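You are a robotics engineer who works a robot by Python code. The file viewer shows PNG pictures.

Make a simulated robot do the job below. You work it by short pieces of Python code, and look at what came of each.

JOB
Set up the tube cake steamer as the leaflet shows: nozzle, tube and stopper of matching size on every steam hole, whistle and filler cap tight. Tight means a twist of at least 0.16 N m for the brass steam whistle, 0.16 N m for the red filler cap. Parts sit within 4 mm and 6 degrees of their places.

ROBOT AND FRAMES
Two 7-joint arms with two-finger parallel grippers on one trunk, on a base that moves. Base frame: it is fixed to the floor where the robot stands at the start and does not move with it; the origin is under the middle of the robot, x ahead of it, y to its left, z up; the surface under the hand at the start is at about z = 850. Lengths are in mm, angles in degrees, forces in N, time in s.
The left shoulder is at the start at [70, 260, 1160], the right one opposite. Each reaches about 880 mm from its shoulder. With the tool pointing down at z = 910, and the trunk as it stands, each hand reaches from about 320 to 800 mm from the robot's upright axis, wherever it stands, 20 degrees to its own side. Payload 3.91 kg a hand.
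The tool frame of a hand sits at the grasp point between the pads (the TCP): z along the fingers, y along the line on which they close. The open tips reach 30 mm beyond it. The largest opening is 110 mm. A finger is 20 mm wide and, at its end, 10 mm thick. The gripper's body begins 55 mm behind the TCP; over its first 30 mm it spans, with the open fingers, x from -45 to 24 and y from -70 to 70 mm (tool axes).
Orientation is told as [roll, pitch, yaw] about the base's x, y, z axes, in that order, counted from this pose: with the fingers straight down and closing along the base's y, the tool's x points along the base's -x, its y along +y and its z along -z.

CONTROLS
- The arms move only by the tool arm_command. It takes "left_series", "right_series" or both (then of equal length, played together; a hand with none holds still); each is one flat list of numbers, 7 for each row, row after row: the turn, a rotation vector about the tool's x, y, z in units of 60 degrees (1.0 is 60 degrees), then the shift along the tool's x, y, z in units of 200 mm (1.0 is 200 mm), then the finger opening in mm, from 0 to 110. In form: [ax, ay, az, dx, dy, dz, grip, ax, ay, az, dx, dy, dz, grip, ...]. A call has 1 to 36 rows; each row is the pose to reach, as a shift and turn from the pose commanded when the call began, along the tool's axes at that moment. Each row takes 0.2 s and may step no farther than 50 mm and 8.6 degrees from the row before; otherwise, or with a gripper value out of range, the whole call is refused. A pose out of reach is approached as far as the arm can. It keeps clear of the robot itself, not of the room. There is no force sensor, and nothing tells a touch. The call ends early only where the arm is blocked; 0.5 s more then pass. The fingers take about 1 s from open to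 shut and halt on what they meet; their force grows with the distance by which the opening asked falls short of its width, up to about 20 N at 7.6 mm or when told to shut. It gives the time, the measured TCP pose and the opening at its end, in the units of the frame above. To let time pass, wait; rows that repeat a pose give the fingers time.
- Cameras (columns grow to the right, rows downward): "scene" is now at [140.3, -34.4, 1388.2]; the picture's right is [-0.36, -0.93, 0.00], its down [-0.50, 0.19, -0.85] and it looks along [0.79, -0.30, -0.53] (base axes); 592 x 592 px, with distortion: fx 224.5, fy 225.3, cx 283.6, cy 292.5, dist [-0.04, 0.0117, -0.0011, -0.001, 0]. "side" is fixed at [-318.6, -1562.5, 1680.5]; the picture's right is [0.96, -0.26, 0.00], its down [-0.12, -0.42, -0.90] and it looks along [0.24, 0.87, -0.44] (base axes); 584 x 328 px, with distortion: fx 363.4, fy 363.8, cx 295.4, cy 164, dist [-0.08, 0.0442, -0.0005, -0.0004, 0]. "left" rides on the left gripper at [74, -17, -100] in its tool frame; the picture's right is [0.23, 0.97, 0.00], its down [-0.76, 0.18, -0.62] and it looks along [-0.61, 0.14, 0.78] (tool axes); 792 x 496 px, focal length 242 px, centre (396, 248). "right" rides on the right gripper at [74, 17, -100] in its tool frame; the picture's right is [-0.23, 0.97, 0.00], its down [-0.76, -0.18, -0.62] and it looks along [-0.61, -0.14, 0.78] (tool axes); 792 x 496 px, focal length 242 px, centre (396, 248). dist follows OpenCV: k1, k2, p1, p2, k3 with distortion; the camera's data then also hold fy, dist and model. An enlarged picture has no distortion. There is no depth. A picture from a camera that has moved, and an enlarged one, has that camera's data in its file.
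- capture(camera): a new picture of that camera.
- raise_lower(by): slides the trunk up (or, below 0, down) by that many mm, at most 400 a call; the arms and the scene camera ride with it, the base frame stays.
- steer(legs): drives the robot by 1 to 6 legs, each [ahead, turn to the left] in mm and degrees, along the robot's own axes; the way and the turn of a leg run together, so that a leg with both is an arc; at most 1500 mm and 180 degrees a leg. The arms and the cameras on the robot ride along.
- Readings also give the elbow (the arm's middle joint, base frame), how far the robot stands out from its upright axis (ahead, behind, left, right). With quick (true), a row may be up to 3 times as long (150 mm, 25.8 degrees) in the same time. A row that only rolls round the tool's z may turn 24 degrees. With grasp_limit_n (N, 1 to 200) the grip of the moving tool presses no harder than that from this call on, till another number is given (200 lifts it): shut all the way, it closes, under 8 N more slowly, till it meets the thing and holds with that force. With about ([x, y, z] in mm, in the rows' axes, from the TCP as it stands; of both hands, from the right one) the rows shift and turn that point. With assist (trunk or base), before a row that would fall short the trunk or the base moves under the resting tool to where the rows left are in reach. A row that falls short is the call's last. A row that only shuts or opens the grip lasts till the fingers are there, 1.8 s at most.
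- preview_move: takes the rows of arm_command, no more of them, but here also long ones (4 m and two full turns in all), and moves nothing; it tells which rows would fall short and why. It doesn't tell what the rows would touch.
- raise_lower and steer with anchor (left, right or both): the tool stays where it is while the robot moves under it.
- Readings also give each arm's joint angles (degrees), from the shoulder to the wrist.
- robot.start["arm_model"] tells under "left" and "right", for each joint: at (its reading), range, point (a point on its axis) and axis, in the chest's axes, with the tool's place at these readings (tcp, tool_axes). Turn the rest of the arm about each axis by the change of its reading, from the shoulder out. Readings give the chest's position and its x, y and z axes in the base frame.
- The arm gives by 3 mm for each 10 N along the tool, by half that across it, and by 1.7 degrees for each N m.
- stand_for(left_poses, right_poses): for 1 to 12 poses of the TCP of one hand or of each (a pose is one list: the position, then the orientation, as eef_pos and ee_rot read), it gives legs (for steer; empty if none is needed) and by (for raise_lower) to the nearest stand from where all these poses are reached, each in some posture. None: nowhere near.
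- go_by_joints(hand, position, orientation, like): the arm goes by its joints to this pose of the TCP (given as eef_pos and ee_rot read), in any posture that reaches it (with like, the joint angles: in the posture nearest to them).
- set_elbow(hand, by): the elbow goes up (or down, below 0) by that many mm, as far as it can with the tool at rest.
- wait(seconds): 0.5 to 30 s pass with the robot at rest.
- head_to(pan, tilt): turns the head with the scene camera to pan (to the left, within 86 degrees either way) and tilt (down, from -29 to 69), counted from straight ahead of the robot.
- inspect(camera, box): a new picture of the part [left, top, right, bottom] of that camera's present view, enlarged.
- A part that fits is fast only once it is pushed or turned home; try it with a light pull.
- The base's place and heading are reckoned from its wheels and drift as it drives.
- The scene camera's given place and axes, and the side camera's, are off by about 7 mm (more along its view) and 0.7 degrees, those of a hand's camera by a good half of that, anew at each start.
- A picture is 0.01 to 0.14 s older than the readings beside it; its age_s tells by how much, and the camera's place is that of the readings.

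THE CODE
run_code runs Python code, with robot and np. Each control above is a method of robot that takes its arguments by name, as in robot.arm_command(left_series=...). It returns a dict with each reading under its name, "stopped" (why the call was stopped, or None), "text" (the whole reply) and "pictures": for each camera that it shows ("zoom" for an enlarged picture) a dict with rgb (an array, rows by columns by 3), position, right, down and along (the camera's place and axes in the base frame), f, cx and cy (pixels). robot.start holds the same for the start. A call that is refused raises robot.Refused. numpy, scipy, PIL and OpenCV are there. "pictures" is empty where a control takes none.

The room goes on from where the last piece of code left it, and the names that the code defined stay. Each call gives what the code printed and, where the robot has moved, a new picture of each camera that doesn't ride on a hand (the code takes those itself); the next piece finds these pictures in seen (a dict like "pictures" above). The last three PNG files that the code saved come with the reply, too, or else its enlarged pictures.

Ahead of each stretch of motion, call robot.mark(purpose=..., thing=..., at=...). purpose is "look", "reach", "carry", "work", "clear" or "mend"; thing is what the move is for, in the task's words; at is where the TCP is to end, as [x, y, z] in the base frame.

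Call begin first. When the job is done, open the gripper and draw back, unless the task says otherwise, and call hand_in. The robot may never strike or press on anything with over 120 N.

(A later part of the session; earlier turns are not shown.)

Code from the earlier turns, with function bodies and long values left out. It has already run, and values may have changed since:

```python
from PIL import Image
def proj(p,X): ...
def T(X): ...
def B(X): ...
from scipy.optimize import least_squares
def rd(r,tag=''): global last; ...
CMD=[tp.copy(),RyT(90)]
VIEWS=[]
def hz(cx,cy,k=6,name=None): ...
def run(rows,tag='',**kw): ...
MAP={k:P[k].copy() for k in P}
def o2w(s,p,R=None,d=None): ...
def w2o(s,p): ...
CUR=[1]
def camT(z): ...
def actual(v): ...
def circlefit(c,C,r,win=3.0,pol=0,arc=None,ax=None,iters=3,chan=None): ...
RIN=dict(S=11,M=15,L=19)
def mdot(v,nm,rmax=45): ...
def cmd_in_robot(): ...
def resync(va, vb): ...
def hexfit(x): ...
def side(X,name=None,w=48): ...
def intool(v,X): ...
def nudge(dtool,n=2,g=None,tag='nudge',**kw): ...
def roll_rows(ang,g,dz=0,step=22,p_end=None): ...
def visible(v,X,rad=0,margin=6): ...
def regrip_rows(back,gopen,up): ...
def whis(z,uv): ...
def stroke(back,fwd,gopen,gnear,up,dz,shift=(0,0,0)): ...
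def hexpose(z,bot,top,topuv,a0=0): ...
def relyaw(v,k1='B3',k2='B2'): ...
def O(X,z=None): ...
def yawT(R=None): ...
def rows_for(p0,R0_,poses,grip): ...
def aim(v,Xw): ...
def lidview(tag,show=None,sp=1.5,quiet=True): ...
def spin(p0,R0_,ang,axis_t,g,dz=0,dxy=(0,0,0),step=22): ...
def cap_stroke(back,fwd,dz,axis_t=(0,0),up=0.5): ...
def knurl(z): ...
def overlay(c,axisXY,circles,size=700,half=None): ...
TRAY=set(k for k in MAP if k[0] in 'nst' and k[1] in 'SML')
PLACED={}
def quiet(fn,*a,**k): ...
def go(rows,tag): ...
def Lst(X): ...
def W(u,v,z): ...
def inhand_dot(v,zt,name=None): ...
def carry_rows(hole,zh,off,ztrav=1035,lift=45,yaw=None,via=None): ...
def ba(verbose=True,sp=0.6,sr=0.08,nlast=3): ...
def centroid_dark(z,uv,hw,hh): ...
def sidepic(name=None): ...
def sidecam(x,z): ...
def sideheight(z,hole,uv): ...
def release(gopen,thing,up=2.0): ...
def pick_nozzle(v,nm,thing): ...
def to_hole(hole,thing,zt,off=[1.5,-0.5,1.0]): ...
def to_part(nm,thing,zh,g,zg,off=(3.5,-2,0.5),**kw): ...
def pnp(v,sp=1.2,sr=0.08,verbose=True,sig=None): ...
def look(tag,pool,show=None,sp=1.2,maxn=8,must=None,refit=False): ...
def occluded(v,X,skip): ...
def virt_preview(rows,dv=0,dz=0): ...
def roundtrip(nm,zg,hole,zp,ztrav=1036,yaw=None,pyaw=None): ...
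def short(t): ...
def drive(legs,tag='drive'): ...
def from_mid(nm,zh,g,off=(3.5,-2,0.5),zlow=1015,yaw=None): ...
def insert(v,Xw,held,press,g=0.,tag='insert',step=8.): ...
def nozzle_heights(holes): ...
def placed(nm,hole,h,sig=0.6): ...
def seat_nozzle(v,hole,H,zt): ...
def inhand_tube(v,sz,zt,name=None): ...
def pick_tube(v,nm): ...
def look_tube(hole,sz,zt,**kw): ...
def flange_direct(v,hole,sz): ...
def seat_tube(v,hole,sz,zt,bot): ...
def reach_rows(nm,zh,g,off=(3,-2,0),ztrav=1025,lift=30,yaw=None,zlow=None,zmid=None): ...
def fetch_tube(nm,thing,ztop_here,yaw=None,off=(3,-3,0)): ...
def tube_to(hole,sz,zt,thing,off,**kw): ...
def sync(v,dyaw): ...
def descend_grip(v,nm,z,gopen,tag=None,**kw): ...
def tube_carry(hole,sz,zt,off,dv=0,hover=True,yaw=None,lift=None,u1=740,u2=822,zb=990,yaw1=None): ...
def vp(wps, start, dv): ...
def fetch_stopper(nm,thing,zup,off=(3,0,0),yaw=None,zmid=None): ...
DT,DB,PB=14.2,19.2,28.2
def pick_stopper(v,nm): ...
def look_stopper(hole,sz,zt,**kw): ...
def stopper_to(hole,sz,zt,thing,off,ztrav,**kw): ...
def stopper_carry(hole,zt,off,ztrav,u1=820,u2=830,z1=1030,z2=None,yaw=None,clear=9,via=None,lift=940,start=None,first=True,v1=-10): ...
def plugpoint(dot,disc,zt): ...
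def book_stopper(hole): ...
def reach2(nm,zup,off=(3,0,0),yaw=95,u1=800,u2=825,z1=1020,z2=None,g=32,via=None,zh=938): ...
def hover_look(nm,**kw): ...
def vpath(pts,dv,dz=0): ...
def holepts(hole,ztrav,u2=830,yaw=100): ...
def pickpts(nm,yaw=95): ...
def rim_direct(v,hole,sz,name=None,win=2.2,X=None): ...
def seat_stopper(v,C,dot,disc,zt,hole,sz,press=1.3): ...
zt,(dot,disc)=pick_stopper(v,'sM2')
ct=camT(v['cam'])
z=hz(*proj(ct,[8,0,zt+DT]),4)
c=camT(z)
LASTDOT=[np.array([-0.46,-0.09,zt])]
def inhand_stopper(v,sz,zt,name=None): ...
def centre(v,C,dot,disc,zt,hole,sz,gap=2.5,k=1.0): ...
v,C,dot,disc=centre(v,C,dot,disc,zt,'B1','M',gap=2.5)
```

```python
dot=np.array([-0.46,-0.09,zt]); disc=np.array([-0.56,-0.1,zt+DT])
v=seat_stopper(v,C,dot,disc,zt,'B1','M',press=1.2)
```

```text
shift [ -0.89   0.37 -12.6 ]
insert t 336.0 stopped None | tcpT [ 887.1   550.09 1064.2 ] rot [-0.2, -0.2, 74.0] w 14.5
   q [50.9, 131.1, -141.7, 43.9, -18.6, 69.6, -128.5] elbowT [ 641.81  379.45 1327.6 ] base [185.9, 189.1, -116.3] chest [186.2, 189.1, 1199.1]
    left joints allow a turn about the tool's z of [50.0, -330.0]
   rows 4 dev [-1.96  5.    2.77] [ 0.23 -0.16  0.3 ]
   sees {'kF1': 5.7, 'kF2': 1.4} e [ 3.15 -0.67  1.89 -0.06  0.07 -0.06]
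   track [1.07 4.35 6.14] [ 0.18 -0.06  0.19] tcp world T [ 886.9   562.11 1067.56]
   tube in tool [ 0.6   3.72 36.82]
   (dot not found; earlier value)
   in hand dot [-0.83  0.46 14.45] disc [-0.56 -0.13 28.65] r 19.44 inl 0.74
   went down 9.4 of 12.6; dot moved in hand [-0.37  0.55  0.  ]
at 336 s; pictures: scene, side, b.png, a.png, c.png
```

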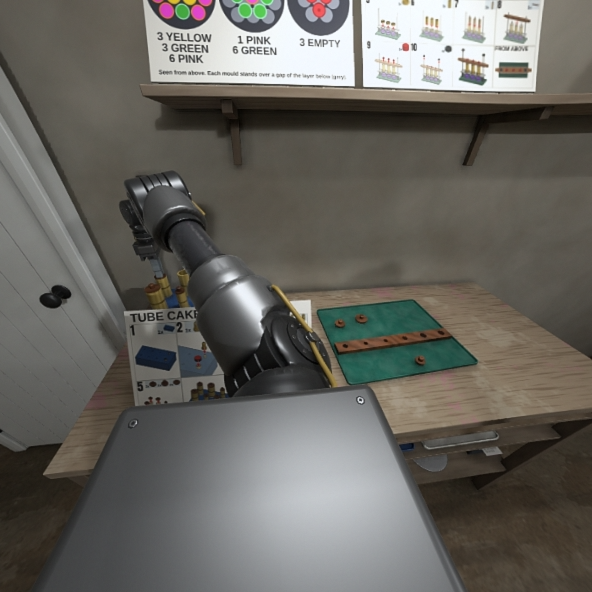

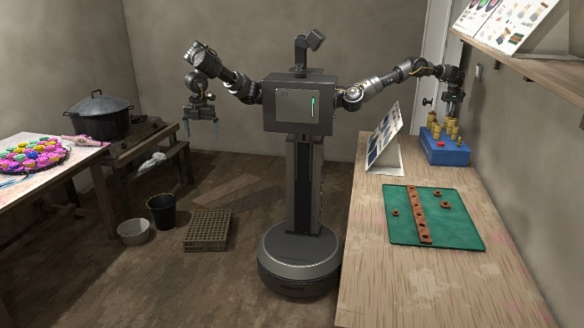

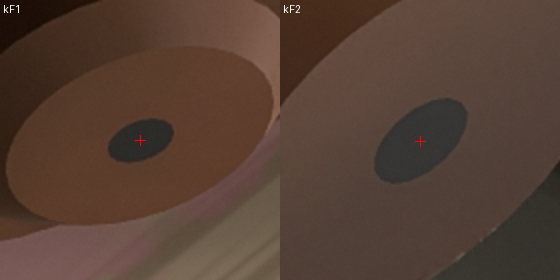

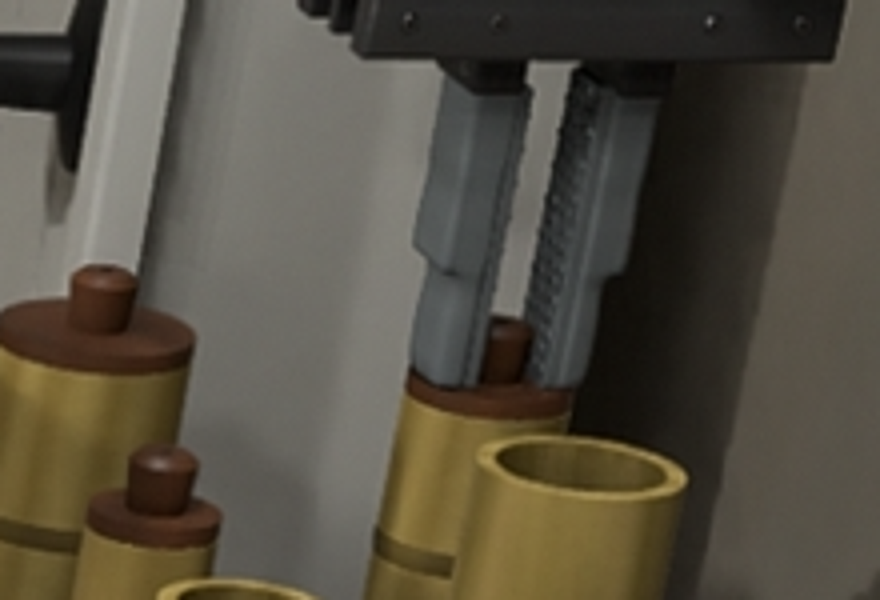

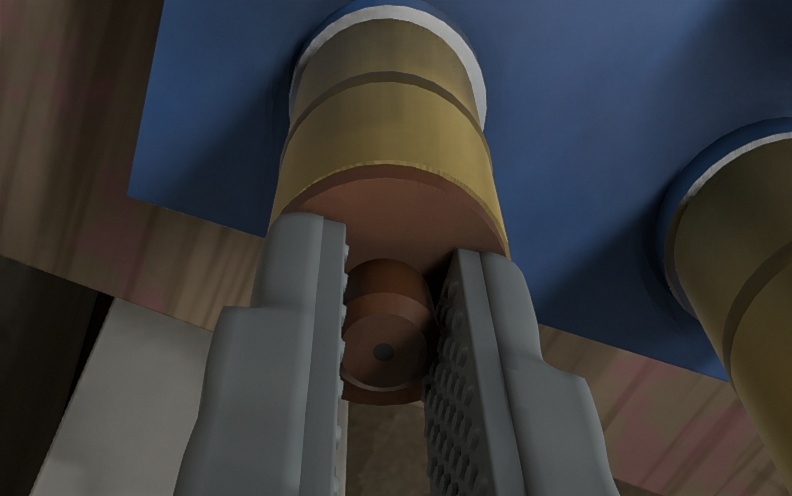

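```python
book_stopper('B1')
release(30,'medium stopper',up=3.0)
robot.mark(purpose='reach',thing='large stopper',at=Lst(O(MAP['sL1'],902)))
go(reach2('sL1',1096,off=(1,2.5,-1),u1=805,u2=828,z1=1015,z2=1078),'sL1 hover'); v=hover_look('sL1'); sidepic('a.png')
```

```text
open t 336.7 stopped None | tcpT [ 888.8   550.93 1064.9 ] rot [-0.3, -0.2, 74.0] w 30.3
   q [50.9, 131.2, -141.8, 43.7, -18.5, 69.8, -128.5] elbowT [ 640.16  380.08 1329.9 ] base [185.9, 189.1, -116.3] chest [186.6, 189.1, 1199.0]
    left joints allow a turn about the tool's z of [50.0, -330.0]
   rows 1 dev [-0.25  5.84  0.47] [ 0.25 -0.26  0.3 ]
sL1 hover t 341.6 stopped None | tcpT [ 774.03 -168.6   937.7 ] rot [-0.1, -0.4, 69.2] w 31.5
   q [-43.3, 125.4, -9.3, 80.1, -35.0, 33.3, -64.9] elbowT [ 654.9    9.  1334.8] base [186.0, 189.1, -116.3] chest [186.6, 189.0, 1199.5]
    left joints allow a turn about the tool's z of [140.0, -260.0]
   rows 21 dev [-0.07  5.21 -1.3 ] [ 0.41 -0.06  0.5 ]
   sees {'sL1': 0.3} e [-2.41  0.33 -0.01  0.    0.01 -0.  ]
   track [-2.42  4.43 -1.27] [ 0.37 -0.08  0.46] tcp world T [ 774.56 -157.69  937.73]
   target in tool [ 2.59 -3.12 53.69]
at 342 s; pictures: scene, side, b.png, a.png
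```

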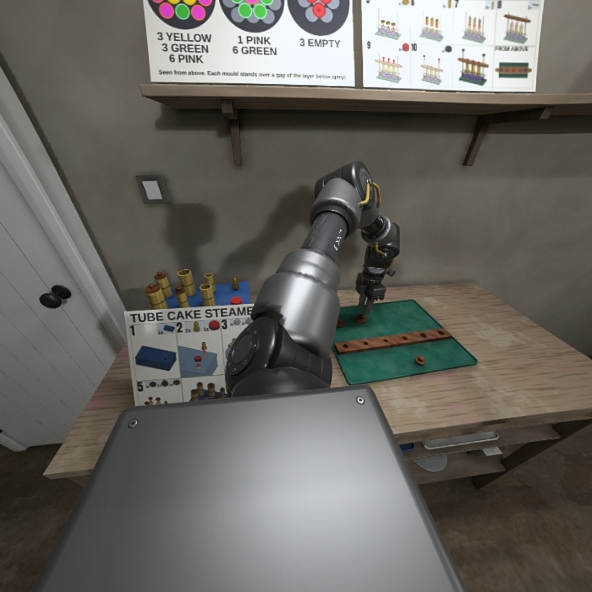

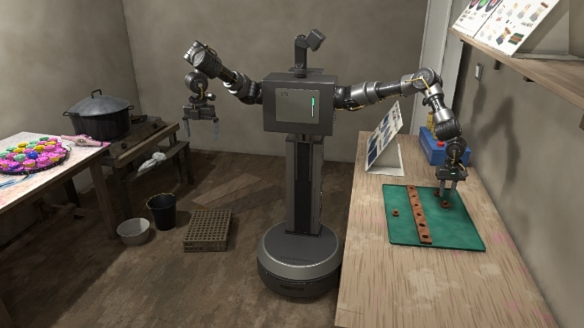

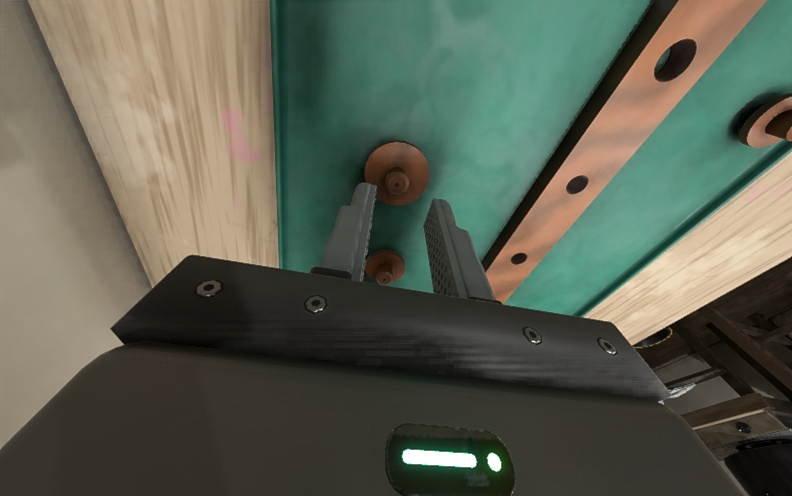

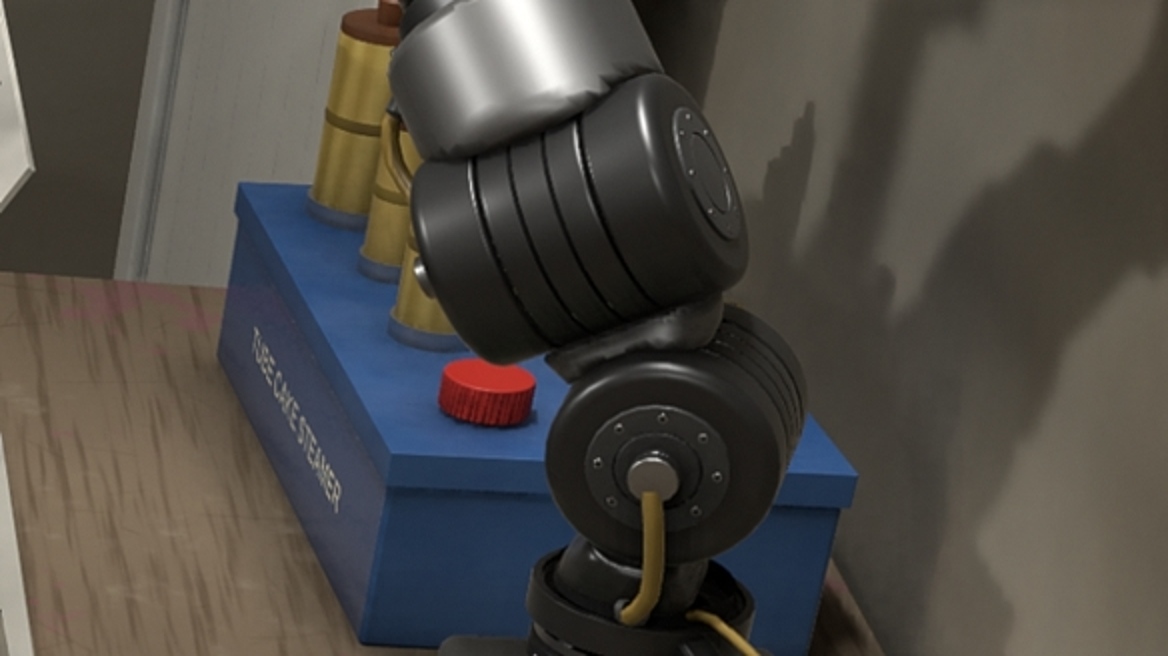

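```python
def pick_stopper(v,nm,z=902.8):
    descend_grip(v,nm,z,26); TRAY.discard(nm)
    assert 11.5<last['left_width']<17, last['left_width']
    v=look(nm+'_grip',TRAY); zt=actual(v)[0][2]-MAP[nm][2]
    return zt,inhand_stopper(v,nm[1],zt,'a.png')
zt,(dot0,disc0)=pick_stopper(v,'sL1'); print(zt)
del PLACED['kF1']
v,dot,disc=stopper_to('B2','L',zt,'large stopper',[-2.5,3,0],1102,u1=805,u2=828,z1=1015,z2=1086,v1=10,clear=7)
C=rim_direct(v,'B2','L','c.png',win=2.0); print(C-plugpoint(dot,disc,zt))
```

```text
sL1 grip t 343.7 stopped None | tcpT [ 778.08 -172.07  903.7 ] rot [-0.1, -0.1, 68.8] w 14.5
   q [-50.0, 124.0, -6.4, 77.2, -31.7, 32.2, -64.6] elbowT [ 660.02    2.72 1310.9 ] base [186.0, 189.1, -116.3] chest [186.6, 189.0, 1199.5]
    left joints allow a turn about the tool's z of [150.0, -260.0]
   rows 5 dev [ 0.56  3.68 -0.37] [ 0.11 -0.09  0.1 ]
   sees {} e None
   track [1.38 3.42 0.17] [0.03 0.02 0.16] tcp world T [ 781.81 -160.57  904.24]
   in hand dot [-1.86  0.15 20.22] disc [-1.67  0.01 34.42] r 22.90 inl 0.89
20.21532577250798
B2 hover t 348.0 stopped None | tcpT [ 892.89  467.95 1099.6 ] rot [-0.6, -0.2, 73.9] w 14.5
   q [36.2, 134.7, -123.1, 59.5, -23.9, 63.1, -124.5] elbowT [ 633.76  340.44 1389.7 ] base [186.0, 189.1, -116.3] chest [186.5, 189.1, 1199.5]
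    left joints allow a turn about the tool's z of [90.0, -350.0]
   rows 19 dev [-2.04  3.97  3.64] [ 0.3  -0.56  0.2 ]
   sees {'tB3': 2.7, 'tF3': 5.1, 'kF2': 0.7} e [ 1.04  0.22  1.3  -0.01  0.04  0.1 ]
   track [-1.52  4.13  4.2 ] [ 0.36 -0.37  0.23] tcp world T [ 890.88  480.81 1100.16]
   tube in tool [ 1.24  1.6  59.6 ]
   (dot not found; earlier value)
   in hand dot [-1.86  0.15 20.22] disc [-1.81 -0.08 34.42] r 22.49 inl 0.91
   rim predicted [ 1.24  1.6  59.6 ] direct [ 0.69  1.48 59.6 ] r 22.66 inl 0.85
[ 2.49  1.63 20.18]
at 348 s; pictures: scene, side, b.png, a.png, c.png
```

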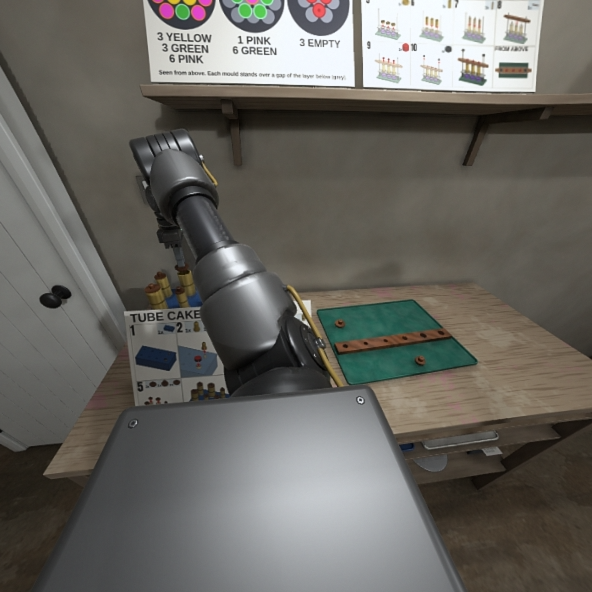

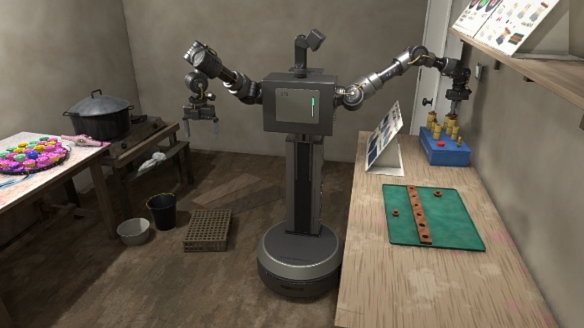

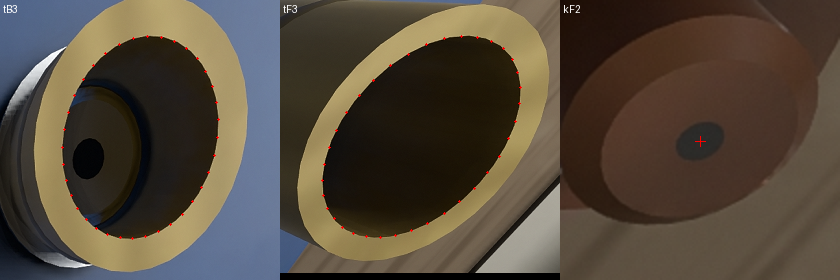

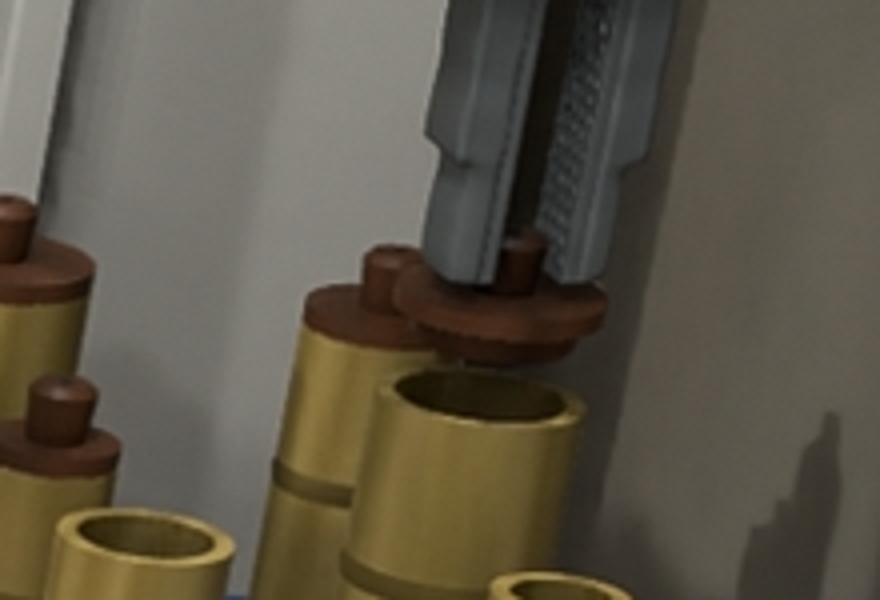

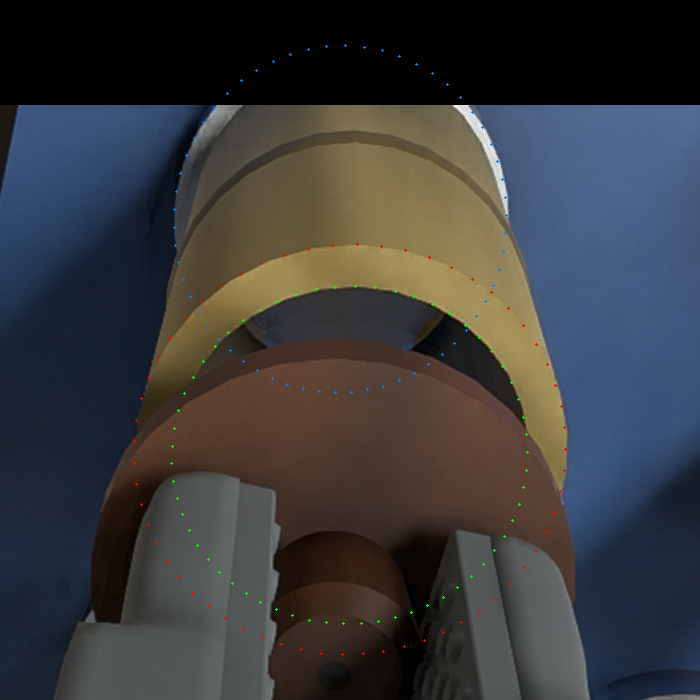

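```python
v,C,dot,disc=centre(v,C,dot,disc,zt,'B2','L',gap=4)
res=C-plugpoint(dot,disc,zt)
assert np.linalg.norm(res[:2])<2.2 and res[2]>9.5
v=seat_stopper(v,C,dot,disc,zt,'B2','L',press=1.0)
```

```text
shift [ -1.04  -2.61 -20.2 ] down 7.2
centre t 348.8 stopped None | tcpT [ 890.95  465.1  1090.1 ] rot [-0.5, -0.2, 73.9] w 14.5
   q [36.5, 134.9, -122.8, 61.0, -24.0, 61.6, -124.1] elbowT [ 626.22  343.07 1388.6 ] base [186.0, 189.1, -116.3] chest [186.9, 189.0, 1199.5]
    left joints allow a turn about the tool's z of [90.0, -350.0]
   rows 2 dev [-2.95  3.73  1.34] [ 0.28 -0.46  0.2 ]
   sees {'tB3': 1.6, 'tF3': 5.4, 'kF2': 1.4} e [-0.36 -0.57  1.26 -0.02  0.05  0.07]
   track [-2.27  4.39  3.61] [ 0.41 -0.43  0.34] tcp world T [ 889.12  478.45 1092.37]
   tube in tool [-0.76 -0.56 51.83]
   (dot not found; earlier value)
   in hand dot [-1.86  0.15 20.22] disc [-1.77  0.01 34.42] r 22.93 inl 0.89
   rim predicted [-1.31 -0.68 51.83] direct [-1.33 -0.45 51.83] r 23.72 inl 0.59
   residual [ 0.41 -0.41 12.42]
   shift [  0.57  -0.24 -12.42]
insert t 350.1 stopped None | tcpT [ 891.45  465.68 1078.7 ] rot [-0.7, -0.3, 74.0] w 14.5
   q [37.8, 134.3, -123.4, 61.4, -23.8, 60.0, -123.8] elbowT [ 635.49  347.1  1384.4 ] base [186.0, 189.1, -116.3] chest [185.7, 189.7, 1199.1]
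    left joints allow a turn about the tool's z of [80.0, -340.0]
   rows 4 dev [-3.02  4.55  3.36] [ 0.42 -0.64  0.3 ]
   sees {'tB3': 2.6, 'tF3': 4.6, 'kF2': 1.0} e [ 1.4  -0.5   0.92 -0.01  0.03  0.11]
   track [-2.72  4.62  4.81] [ 0.3  -0.5   0.35] tcp world T [ 889.24  478.44 1080.15]
   tube in tool [-0.94 -0.52 39.62]
   (dot not found; earlier value)
   in hand dot [-1.86  0.15 20.22] disc [-1.76  0.07 34.42] r 23.06 inl 0.86
   went down 12.2 of 12.4; dot moved in hand [0. 0. 0.]
at 350 s; pictures: scene, side, b.png, a.png, c.png
```

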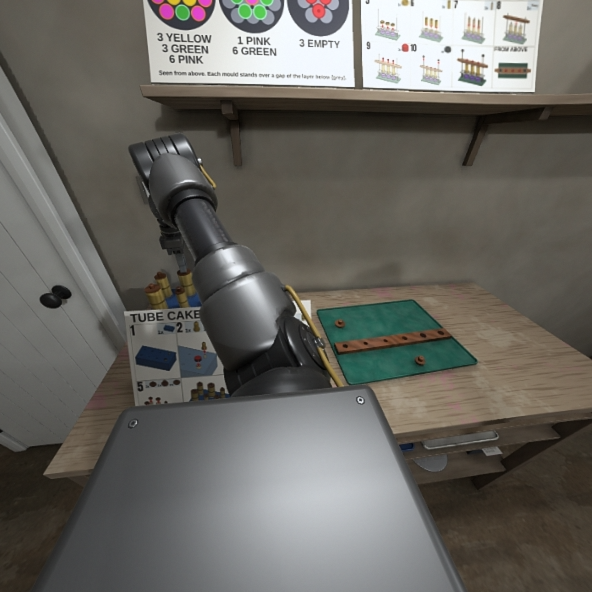

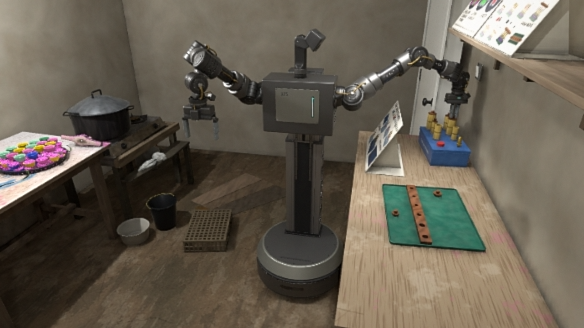

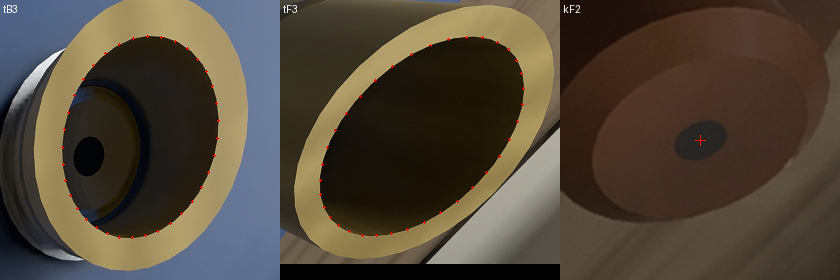

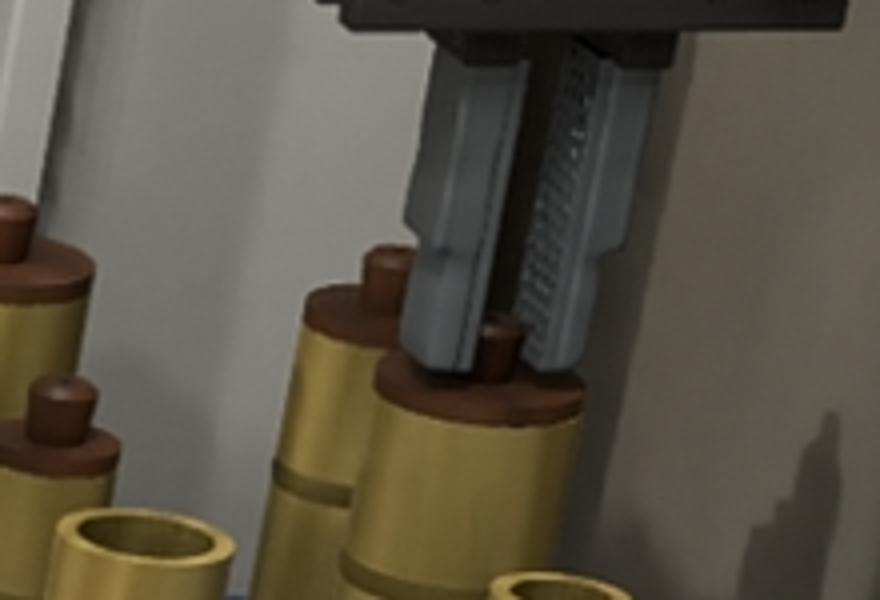

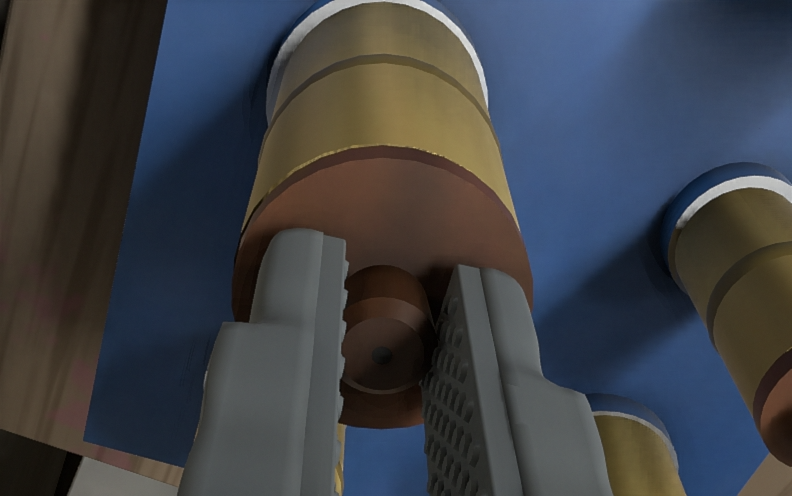

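```python
book_stopper('B2')
release(30,'large stopper',up=2.0)
robot.mark(purpose='reach',thing='small stopper',at=Lst(O(MAP['sS1'],902)))
go(reach2('sS1',1103,off=(0,4,-1),u1=795,u2=828,z1=1015,z2=1078),'sS1 hover'); v=hover_look('sS1'); sidepic('a.png')
```

```text
open t 350.9 stopped None | tcpT [ 893.11  466.39 1079.  ] rot [-0.1, -0.4, 74.0] w 30.3
   q [37.6, 133.9, -123.7, 60.8, -23.8, 60.9, -123.9] elbowT [ 635.61  343.03 1382.1 ] base [186.0, 189.1, -116.3] chest [187.6, 188.7, 1199.0]
    left joints allow a turn about the tool's z of [80.0, -340.0]
   rows 1 dev [-1.37  5.26  1.66] [ 0.41 -0.03  0.3 ]
sS1 hover t 356.0 stopped None | tcpT [ 566.01 -278.78  936.4 ] rot [-0.4, 0.0, 69.1] w 31.9
   q [-55.1, 139.9, 17.4, 91.7, -41.3, 24.5, -39.1] elbowT [ 578.44  -76.42 1341.1 ] base [186.0, 189.1, -116.3] chest [187.0, 189.4, 1197.9]
    left joints allow a turn about the tool's z of [140.0, -220.0]
   rows 23 dev [ 1.73  3.19 -2.6 ] [ 0.04 -0.4   0.4 ]
   sees {'sS1': 0.2} e [-0.32 -1.29 -0.27 -0.01  0.    0.  ]
   track [ 0.28  3.19 -2.14] [ 0.25 -0.2   0.4 ] tcp world T [ 568.38 -268.84  936.86]
   target in tool [-0.62  0.41 52.9 ]
at 356 s; pictures: scene, side, b.png, a.png
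```

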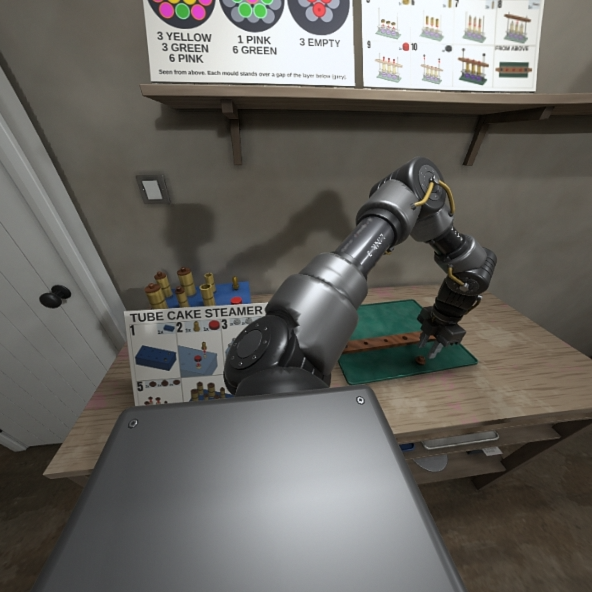

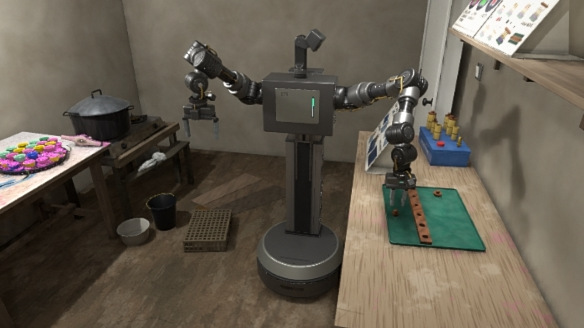

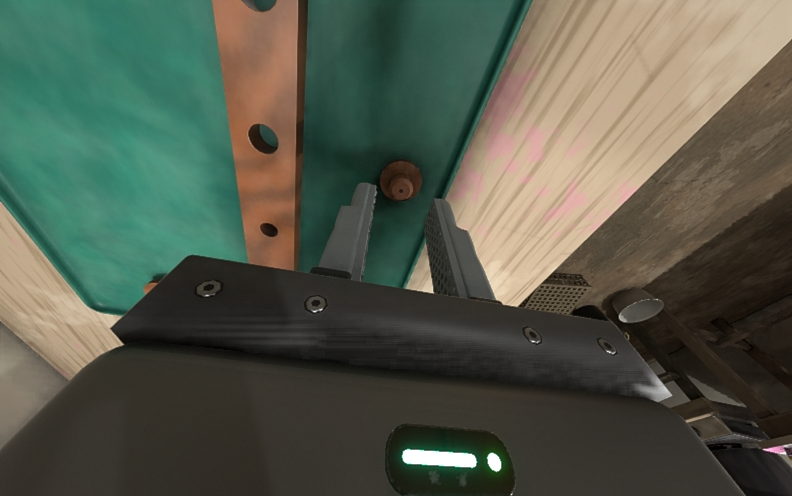

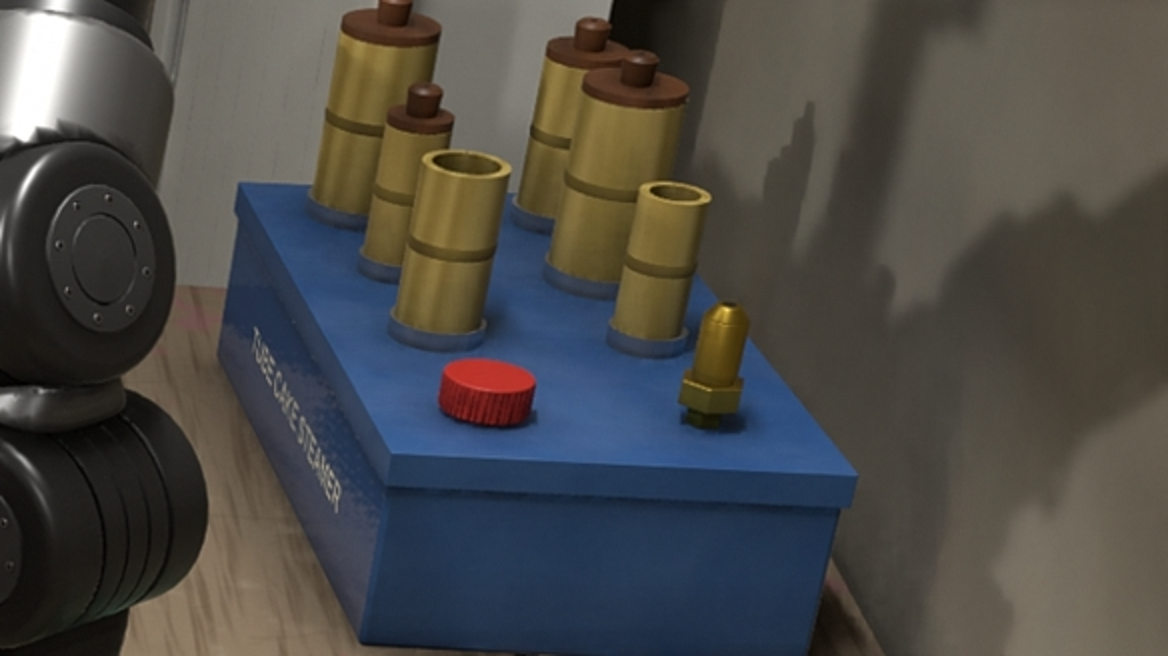

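```python
zt,(dot0,disc0)=pick_stopper(v,'sS1'); print(zt)
v,dot,disc=stopper_to('B3','S',zt,'small stopper',[-2,4.5,2],1082,u1=800,u2=832,z1=1015,z2=1072,v1=10,clear=7)
C=rim_direct(v,'B3','S','c.png',win=2.0); print(C-plugpoint(dot,disc,zt))
```

```text
sS1 grip t 357.9 stopped None | tcpT [ 566.06 -277.08  902.3 ] rot [-0.3, 0.0, 69.1] w 14.3
   q [-59.7, 139.7, 17.9, 90.6, -38.7, 22.1, -38.7] elbowT [ 578.3  -87.2 1318.7] base [186.0, 189.1, -116.3] chest [187.1, 189.2, 1197.9]
    left joints allow a turn about the tool's z of [140.0, -220.0]
   rows 5 dev [ 2.06  4.08 -2.64] [ 0.03 -0.3   0.4 ]
   sees {} e None
   track [ 0.46  3.04 -0.94] [ 0.22 -0.19  0.31] tcp world T [ 568.28 -268.19  904.  ]
   in hand dot [-0.2   0.03 20.03] disc [-0.12  0.12 34.23] r 13.52 inl 0.69
20.032577465911004
B3 hover t 362.6 stopped None | tcpT [ 901.64  387.5  1073.7 ] rot [-0.2, -0.3, 73.6] w 14.3
   q [34.3, 133.6, -107.6, 67.2, -37.9, 54.0, -125.1] elbowT [ 638.93  326.82 1389.2 ] base [186.0, 189.1, -116.3] chest [187.2, 189.3, 1197.9]
    left joints allow a turn about the tool's z of [110.0, -330.0]
   rows 21 dev [ 0.68  4.49 -0.27] [ 0.33 -0.15 -0.1 ]
   sees {'tF3': 0.1} e [-0.65 -0.13  0.13  0.    0.    0.  ]
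   track [0.02 4.28 0.82] [ 0.33 -0.1  -0.14] tcp world T [ 899.13  400.06 1074.79]
   tube in tool [-0.27  2.1  54.05]
   (dot not found; earlier value)
   in hand dot [-0.2   0.03 20.03] disc [-0.2  -0.02 34.23] r 14.77 inl 0.74
   rim predicted [-0.27  2.1  54.05] direct [ 0.24  2.69 54.05] r 14.58 inl 0.85
[ 0.45  2.72 14.81]
at 363 s; pictures: scene, side, b.png, a.png, c.png
```

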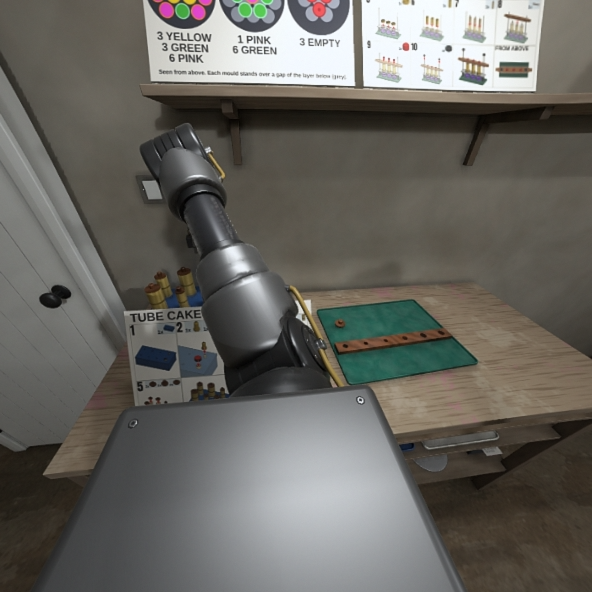

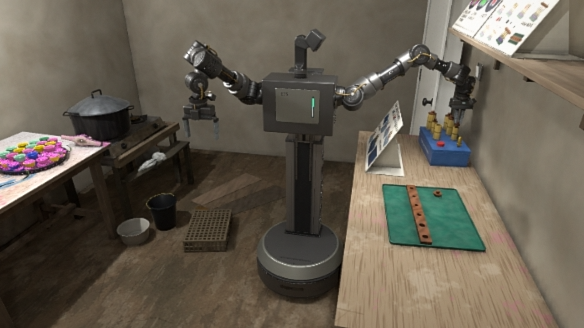

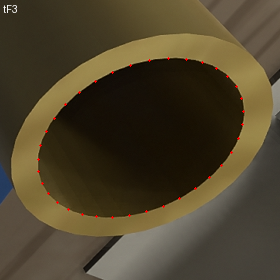

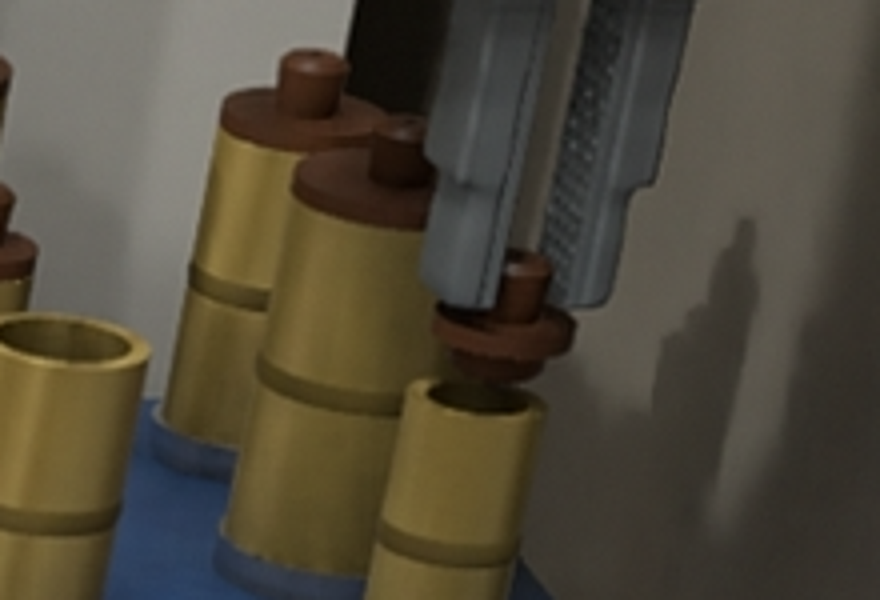

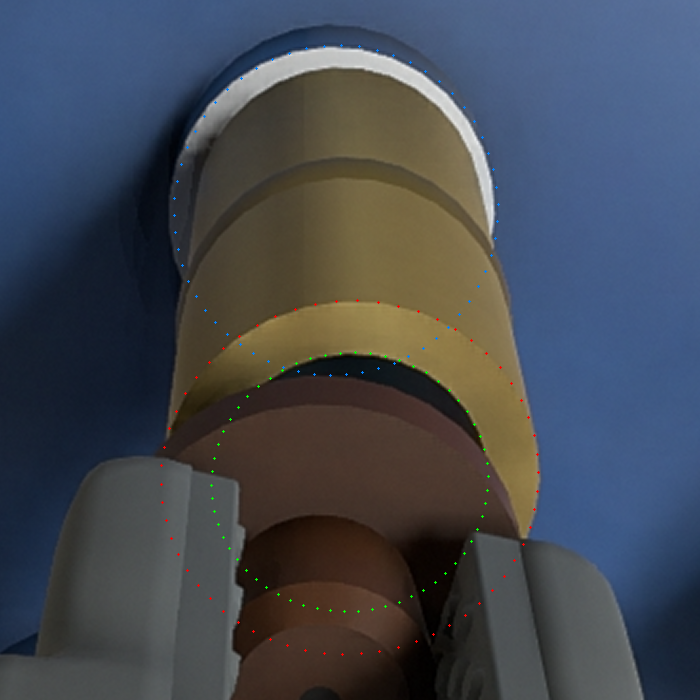

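```python
v,C,dot,disc=centre(v,C,dot,disc,zt,'B3','S',gap=2.5)
res=C-plugpoint(dot,disc,zt)
assert np.linalg.norm(res[:2])<2.0 and res[2]>9.5
v=seat_stopper(v,C,dot,disc,zt,'B3','S',press=1.5)
```

```text
shift [ -2.58  -0.82 -14.82] down 3.3
centre t 363.3 stopped None | tcpT [ 898.24  387.83 1072.3 ] rot [-0.1, -0.2, 73.6] w 14.3
   q [34.5, 134.2, -107.3, 68.6, -38.0, 53.1, -124.9] elbowT [ 635.5   329.03 1393.5 ] base [186.0, 189.1, -116.3] chest [187.2, 189.3, 1197.9]
    left joints allow a turn about the tool's z of [110.0, -320.0]
   rows 2 dev [-0.14  5.64  1.65] [ 0.21 -0.06 -0.1 ]
   sees {'tF3': 0.3} e [-1.81  0.24  0.56  0.    0.01  0.  ]
   track [-1.32  4.46  1.76] [ 0.29 -0.02 -0.15] tcp world T [ 895.23  399.39 1072.4 ]
   tube in tool [-0.26 -1.95 51.67]
   (dot not found; earlier value)
   in hand dot [-0.2   0.03 20.03] disc [-0.2   0.02 34.23] r 14.70 inl 0.83
   rim predicted [ 0.25 -1.36 51.67] direct [ 0.19 -0.94 51.67] r 14.82 inl 0.85
   residual [ 0.39 -0.95 12.44]
   shift [  1.01  -0.16 -12.44]
insert t 364.4 stopped None | tcpT [ 899.94  386.66 1059.1 ] rot [-0.2, -0.3, 73.6] w 14.3
   q [35.9, 133.4, -108.1, 68.8, -37.5, 51.6, -124.4] elbowT [ 641.64  331.95 1386.2 ] base [186.0, 189.1, -116.3] chest [187.1, 189.4, 1198.0]
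    left joints allow a turn about the tool's z of [100.0, -320.0]
   rows 4 dev [0.54 4.63 2.39] [ 0.33 -0.15 -0.1 ]
   sees {'tF3': 0.1} e [-0.33  0.72  0.36  0.    0.01 -0.  ]
   track [-1.37  4.66  2.73] [ 0.38 -0.16 -0.1 ] tcp world T [ 896.19  399.44 1059.44]
   tube in tool [-0.41 -0.91 38.71]
   (dot not found; earlier value)
   in hand dot [-0.2   0.03 20.03] disc [-0.23 -0.04 34.23] r 15.19 inl 0.77
   went down 13.0 of 12.4; dot moved in hand [0. 0. 0.]
at 364 s; pictures: scene, side, b.png, a.png, c.png
```

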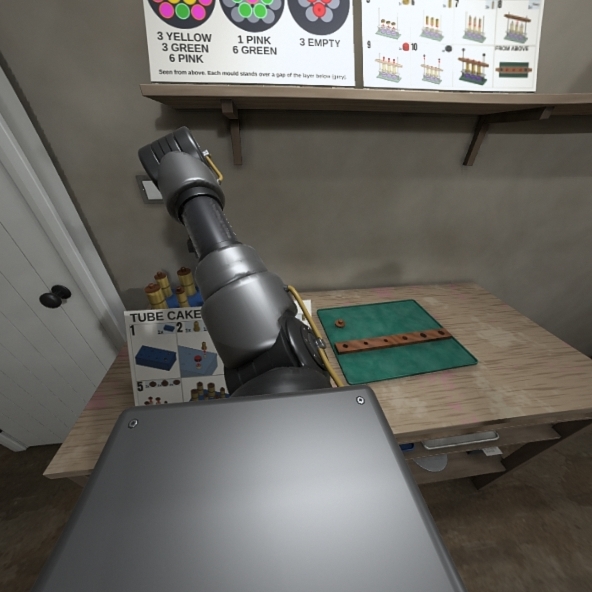

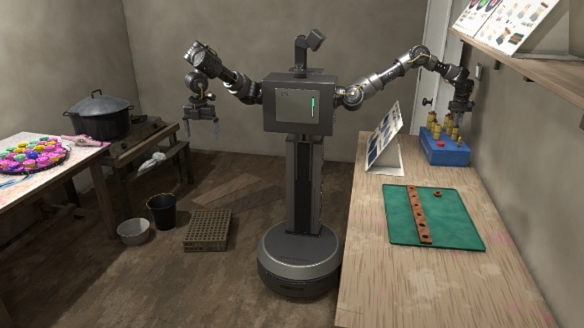

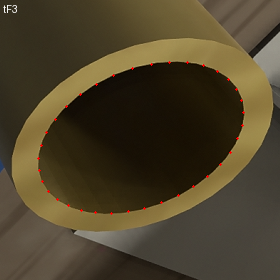

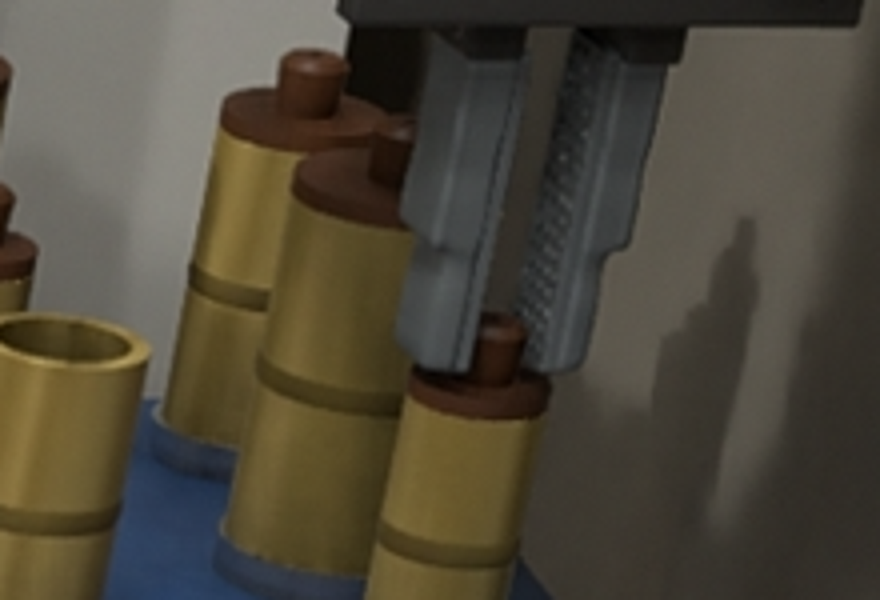

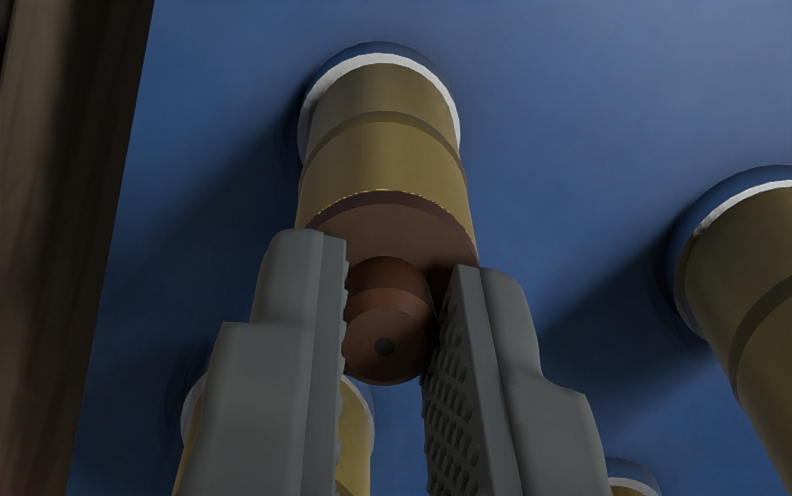

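```python
book_stopper('B3')
release(30,'small stopper',up=1.5)
robot.mark(purpose='reach',thing='medium stopper',at=Lst(O(MAP['sM1'],902)))
go(reach2('sM1',1086,off=(-1,4,-1),u1=790,u2=832,z1=1000,z2=1066),'sM1 hover'); v=hover_look('sM1')
```

```text
open t 365.0 stopped None | tcpT [ 899.89  386.3  1058.7 ] rot [-0.3, -0.3, 73.6] w 30.6
   q [35.9, 133.5, -108.0, 69.1, -37.5, 51.3, -124.3] elbowT [ 637.39  330.86 1387.6 ] base [186.0, 189.1, -116.3] chest [187.3, 189.2, 1197.9]
    left joints allow a turn about the tool's z of [100.0, -320.0]
   rows 1 dev [0.5  4.27 0.49] [ 0.35 -0.24 -0.1 ]
sM1 hover t 368.7 stopped None | tcpT [758.36 -83.43 938.9 ] rot [-0.2, -0.2, 69.0] w 31.7
   q [-15.9, 112.7, -18.1, 95.0, -53.6, 18.8, -73.9] elbowT [ 693.51  117.54 1325.3 ] base [186.0, 189.1, -116.3] chest [187.0, 190.4, 1199.1]
    left joints allow a turn about the tool's z of [110.0, -250.0]
   rows 16 dev [ 0.04  3.23 -0.1 ] [ 0.22 -0.18  0.3 ]
   sees {'sM1': 0.2} e [-1.45 -0.06 -0.05 -0.    0.01  0.  ]
   track [-0.93  1.69 -0.06] [ 0.36 -0.16  0.22] tcp world T [759.57 -73.41 938.94]
   target in tool [-1.98  0.04 54.83]
at 369 s; pictures: scene, side, b.png
```

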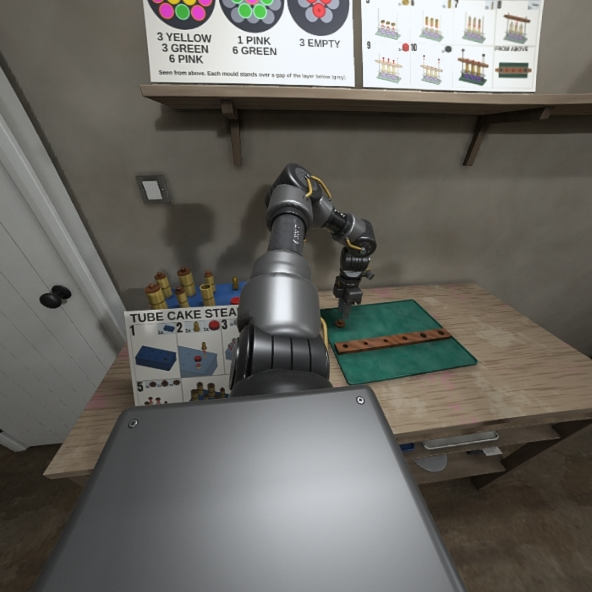

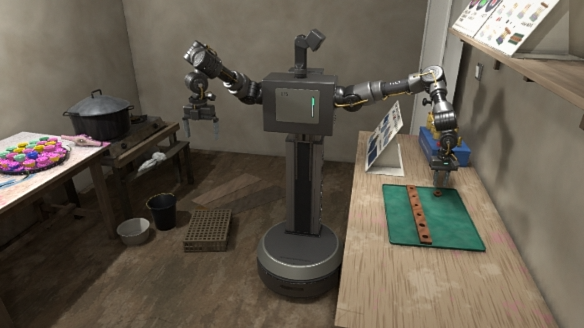

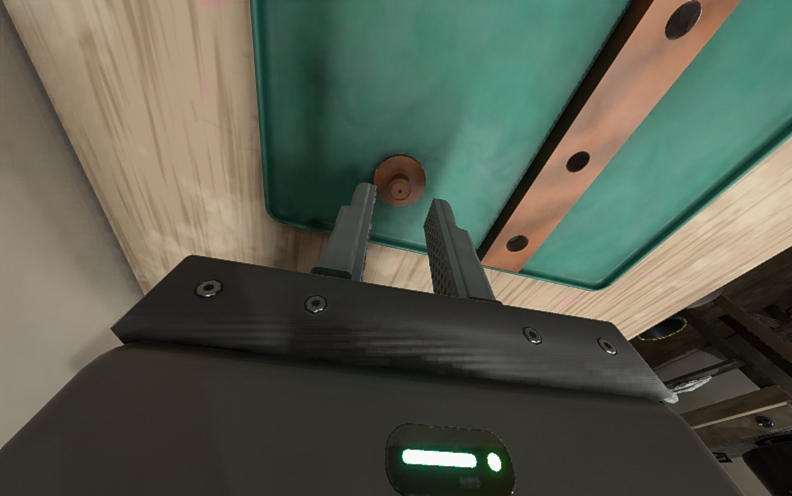

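```python
zt,(dot0,disc0)=pick_stopper(v,'sM1'); print(zt)
v,dot,disc=stopper_to('F3','M',zt,'medium stopper',[-1.5,3.5,0.5],1092,u1=795,u2=818,z1=1008,z2=1084,v1=70,clear=7)
C=rim_direct(v,'F3','M','c.png',win=2.0); print(C-plugpoint(dot,disc,zt))
```

```text
sM1 grip t 370.4 stopped None | tcpT [759.68 -79.99 904.8 ] rot [-0.1, -0.4, 69.0] w 14.6
   q [-20.3, 109.5, -16.4, 94.2, -51.6, 15.6, -74.3] elbowT [ 703.37  112.49 1300.3 ] base [186.0, 189.0, -116.3] chest [187.3, 190.3, 1199.1]
    left joints allow a turn about the tool's z of [110.0, -250.0]
   rows 5 dev [1.43 4.36 1.94] [ 0.41 -0.06  0.3 ]
   sees {} e None
   track [0.47 4.05 0.6 ] [0.36 0.   0.31] tcp world T [760.86 -68.72 903.46]
   in hand dot [ 2.57 -0.12 19.34] disc [ 2.52 -0.1  33.54] r 18.86 inl 0.97
19.337237230228084
F3 hover t 374.5 stopped None | tcpT [ 806.45  381.73 1087.5 ] rot [-0.4, -0.1, 73.8] w 14.6
   q [21.0, 146.3, -115.8, 96.1, -7.8, 44.5, -106.6] elbowT [ 579.43  301.88 1472.6 ] base [186.0, 189.0, -116.3] chest [187.3, 190.2, 1198.7]
    left joints allow a turn about the tool's z of [80.0, -280.0]
   rows 15 dev [-1.14  5.94  2.55] [ 0.17 -0.38  0.1 ]
   sees {'kB3': 0.1} e [ 0.81 -0.38  0.18 -0.   -0.01 -0.  ]
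   track [-1.48  5.58  2.76] [ 0.17 -0.36  0.16] tcp world T [ 804.32  393.33 1087.71]
   tube in tool [ 2.15  0.77 56.79]
   in hand dot [ 2.48 -0.05 19.34] disc [ 2.46 -0.1  33.54] r 18.84 inl 0.91
   rim predicted [ 2.15  0.77 56.79] direct [ 1.84 -0.08 56.79] r 18.91 inl 0.87
[-0.61  0.04 18.26]
at 374 s; pictures: scene, side, b.png, a.png, c.png
```

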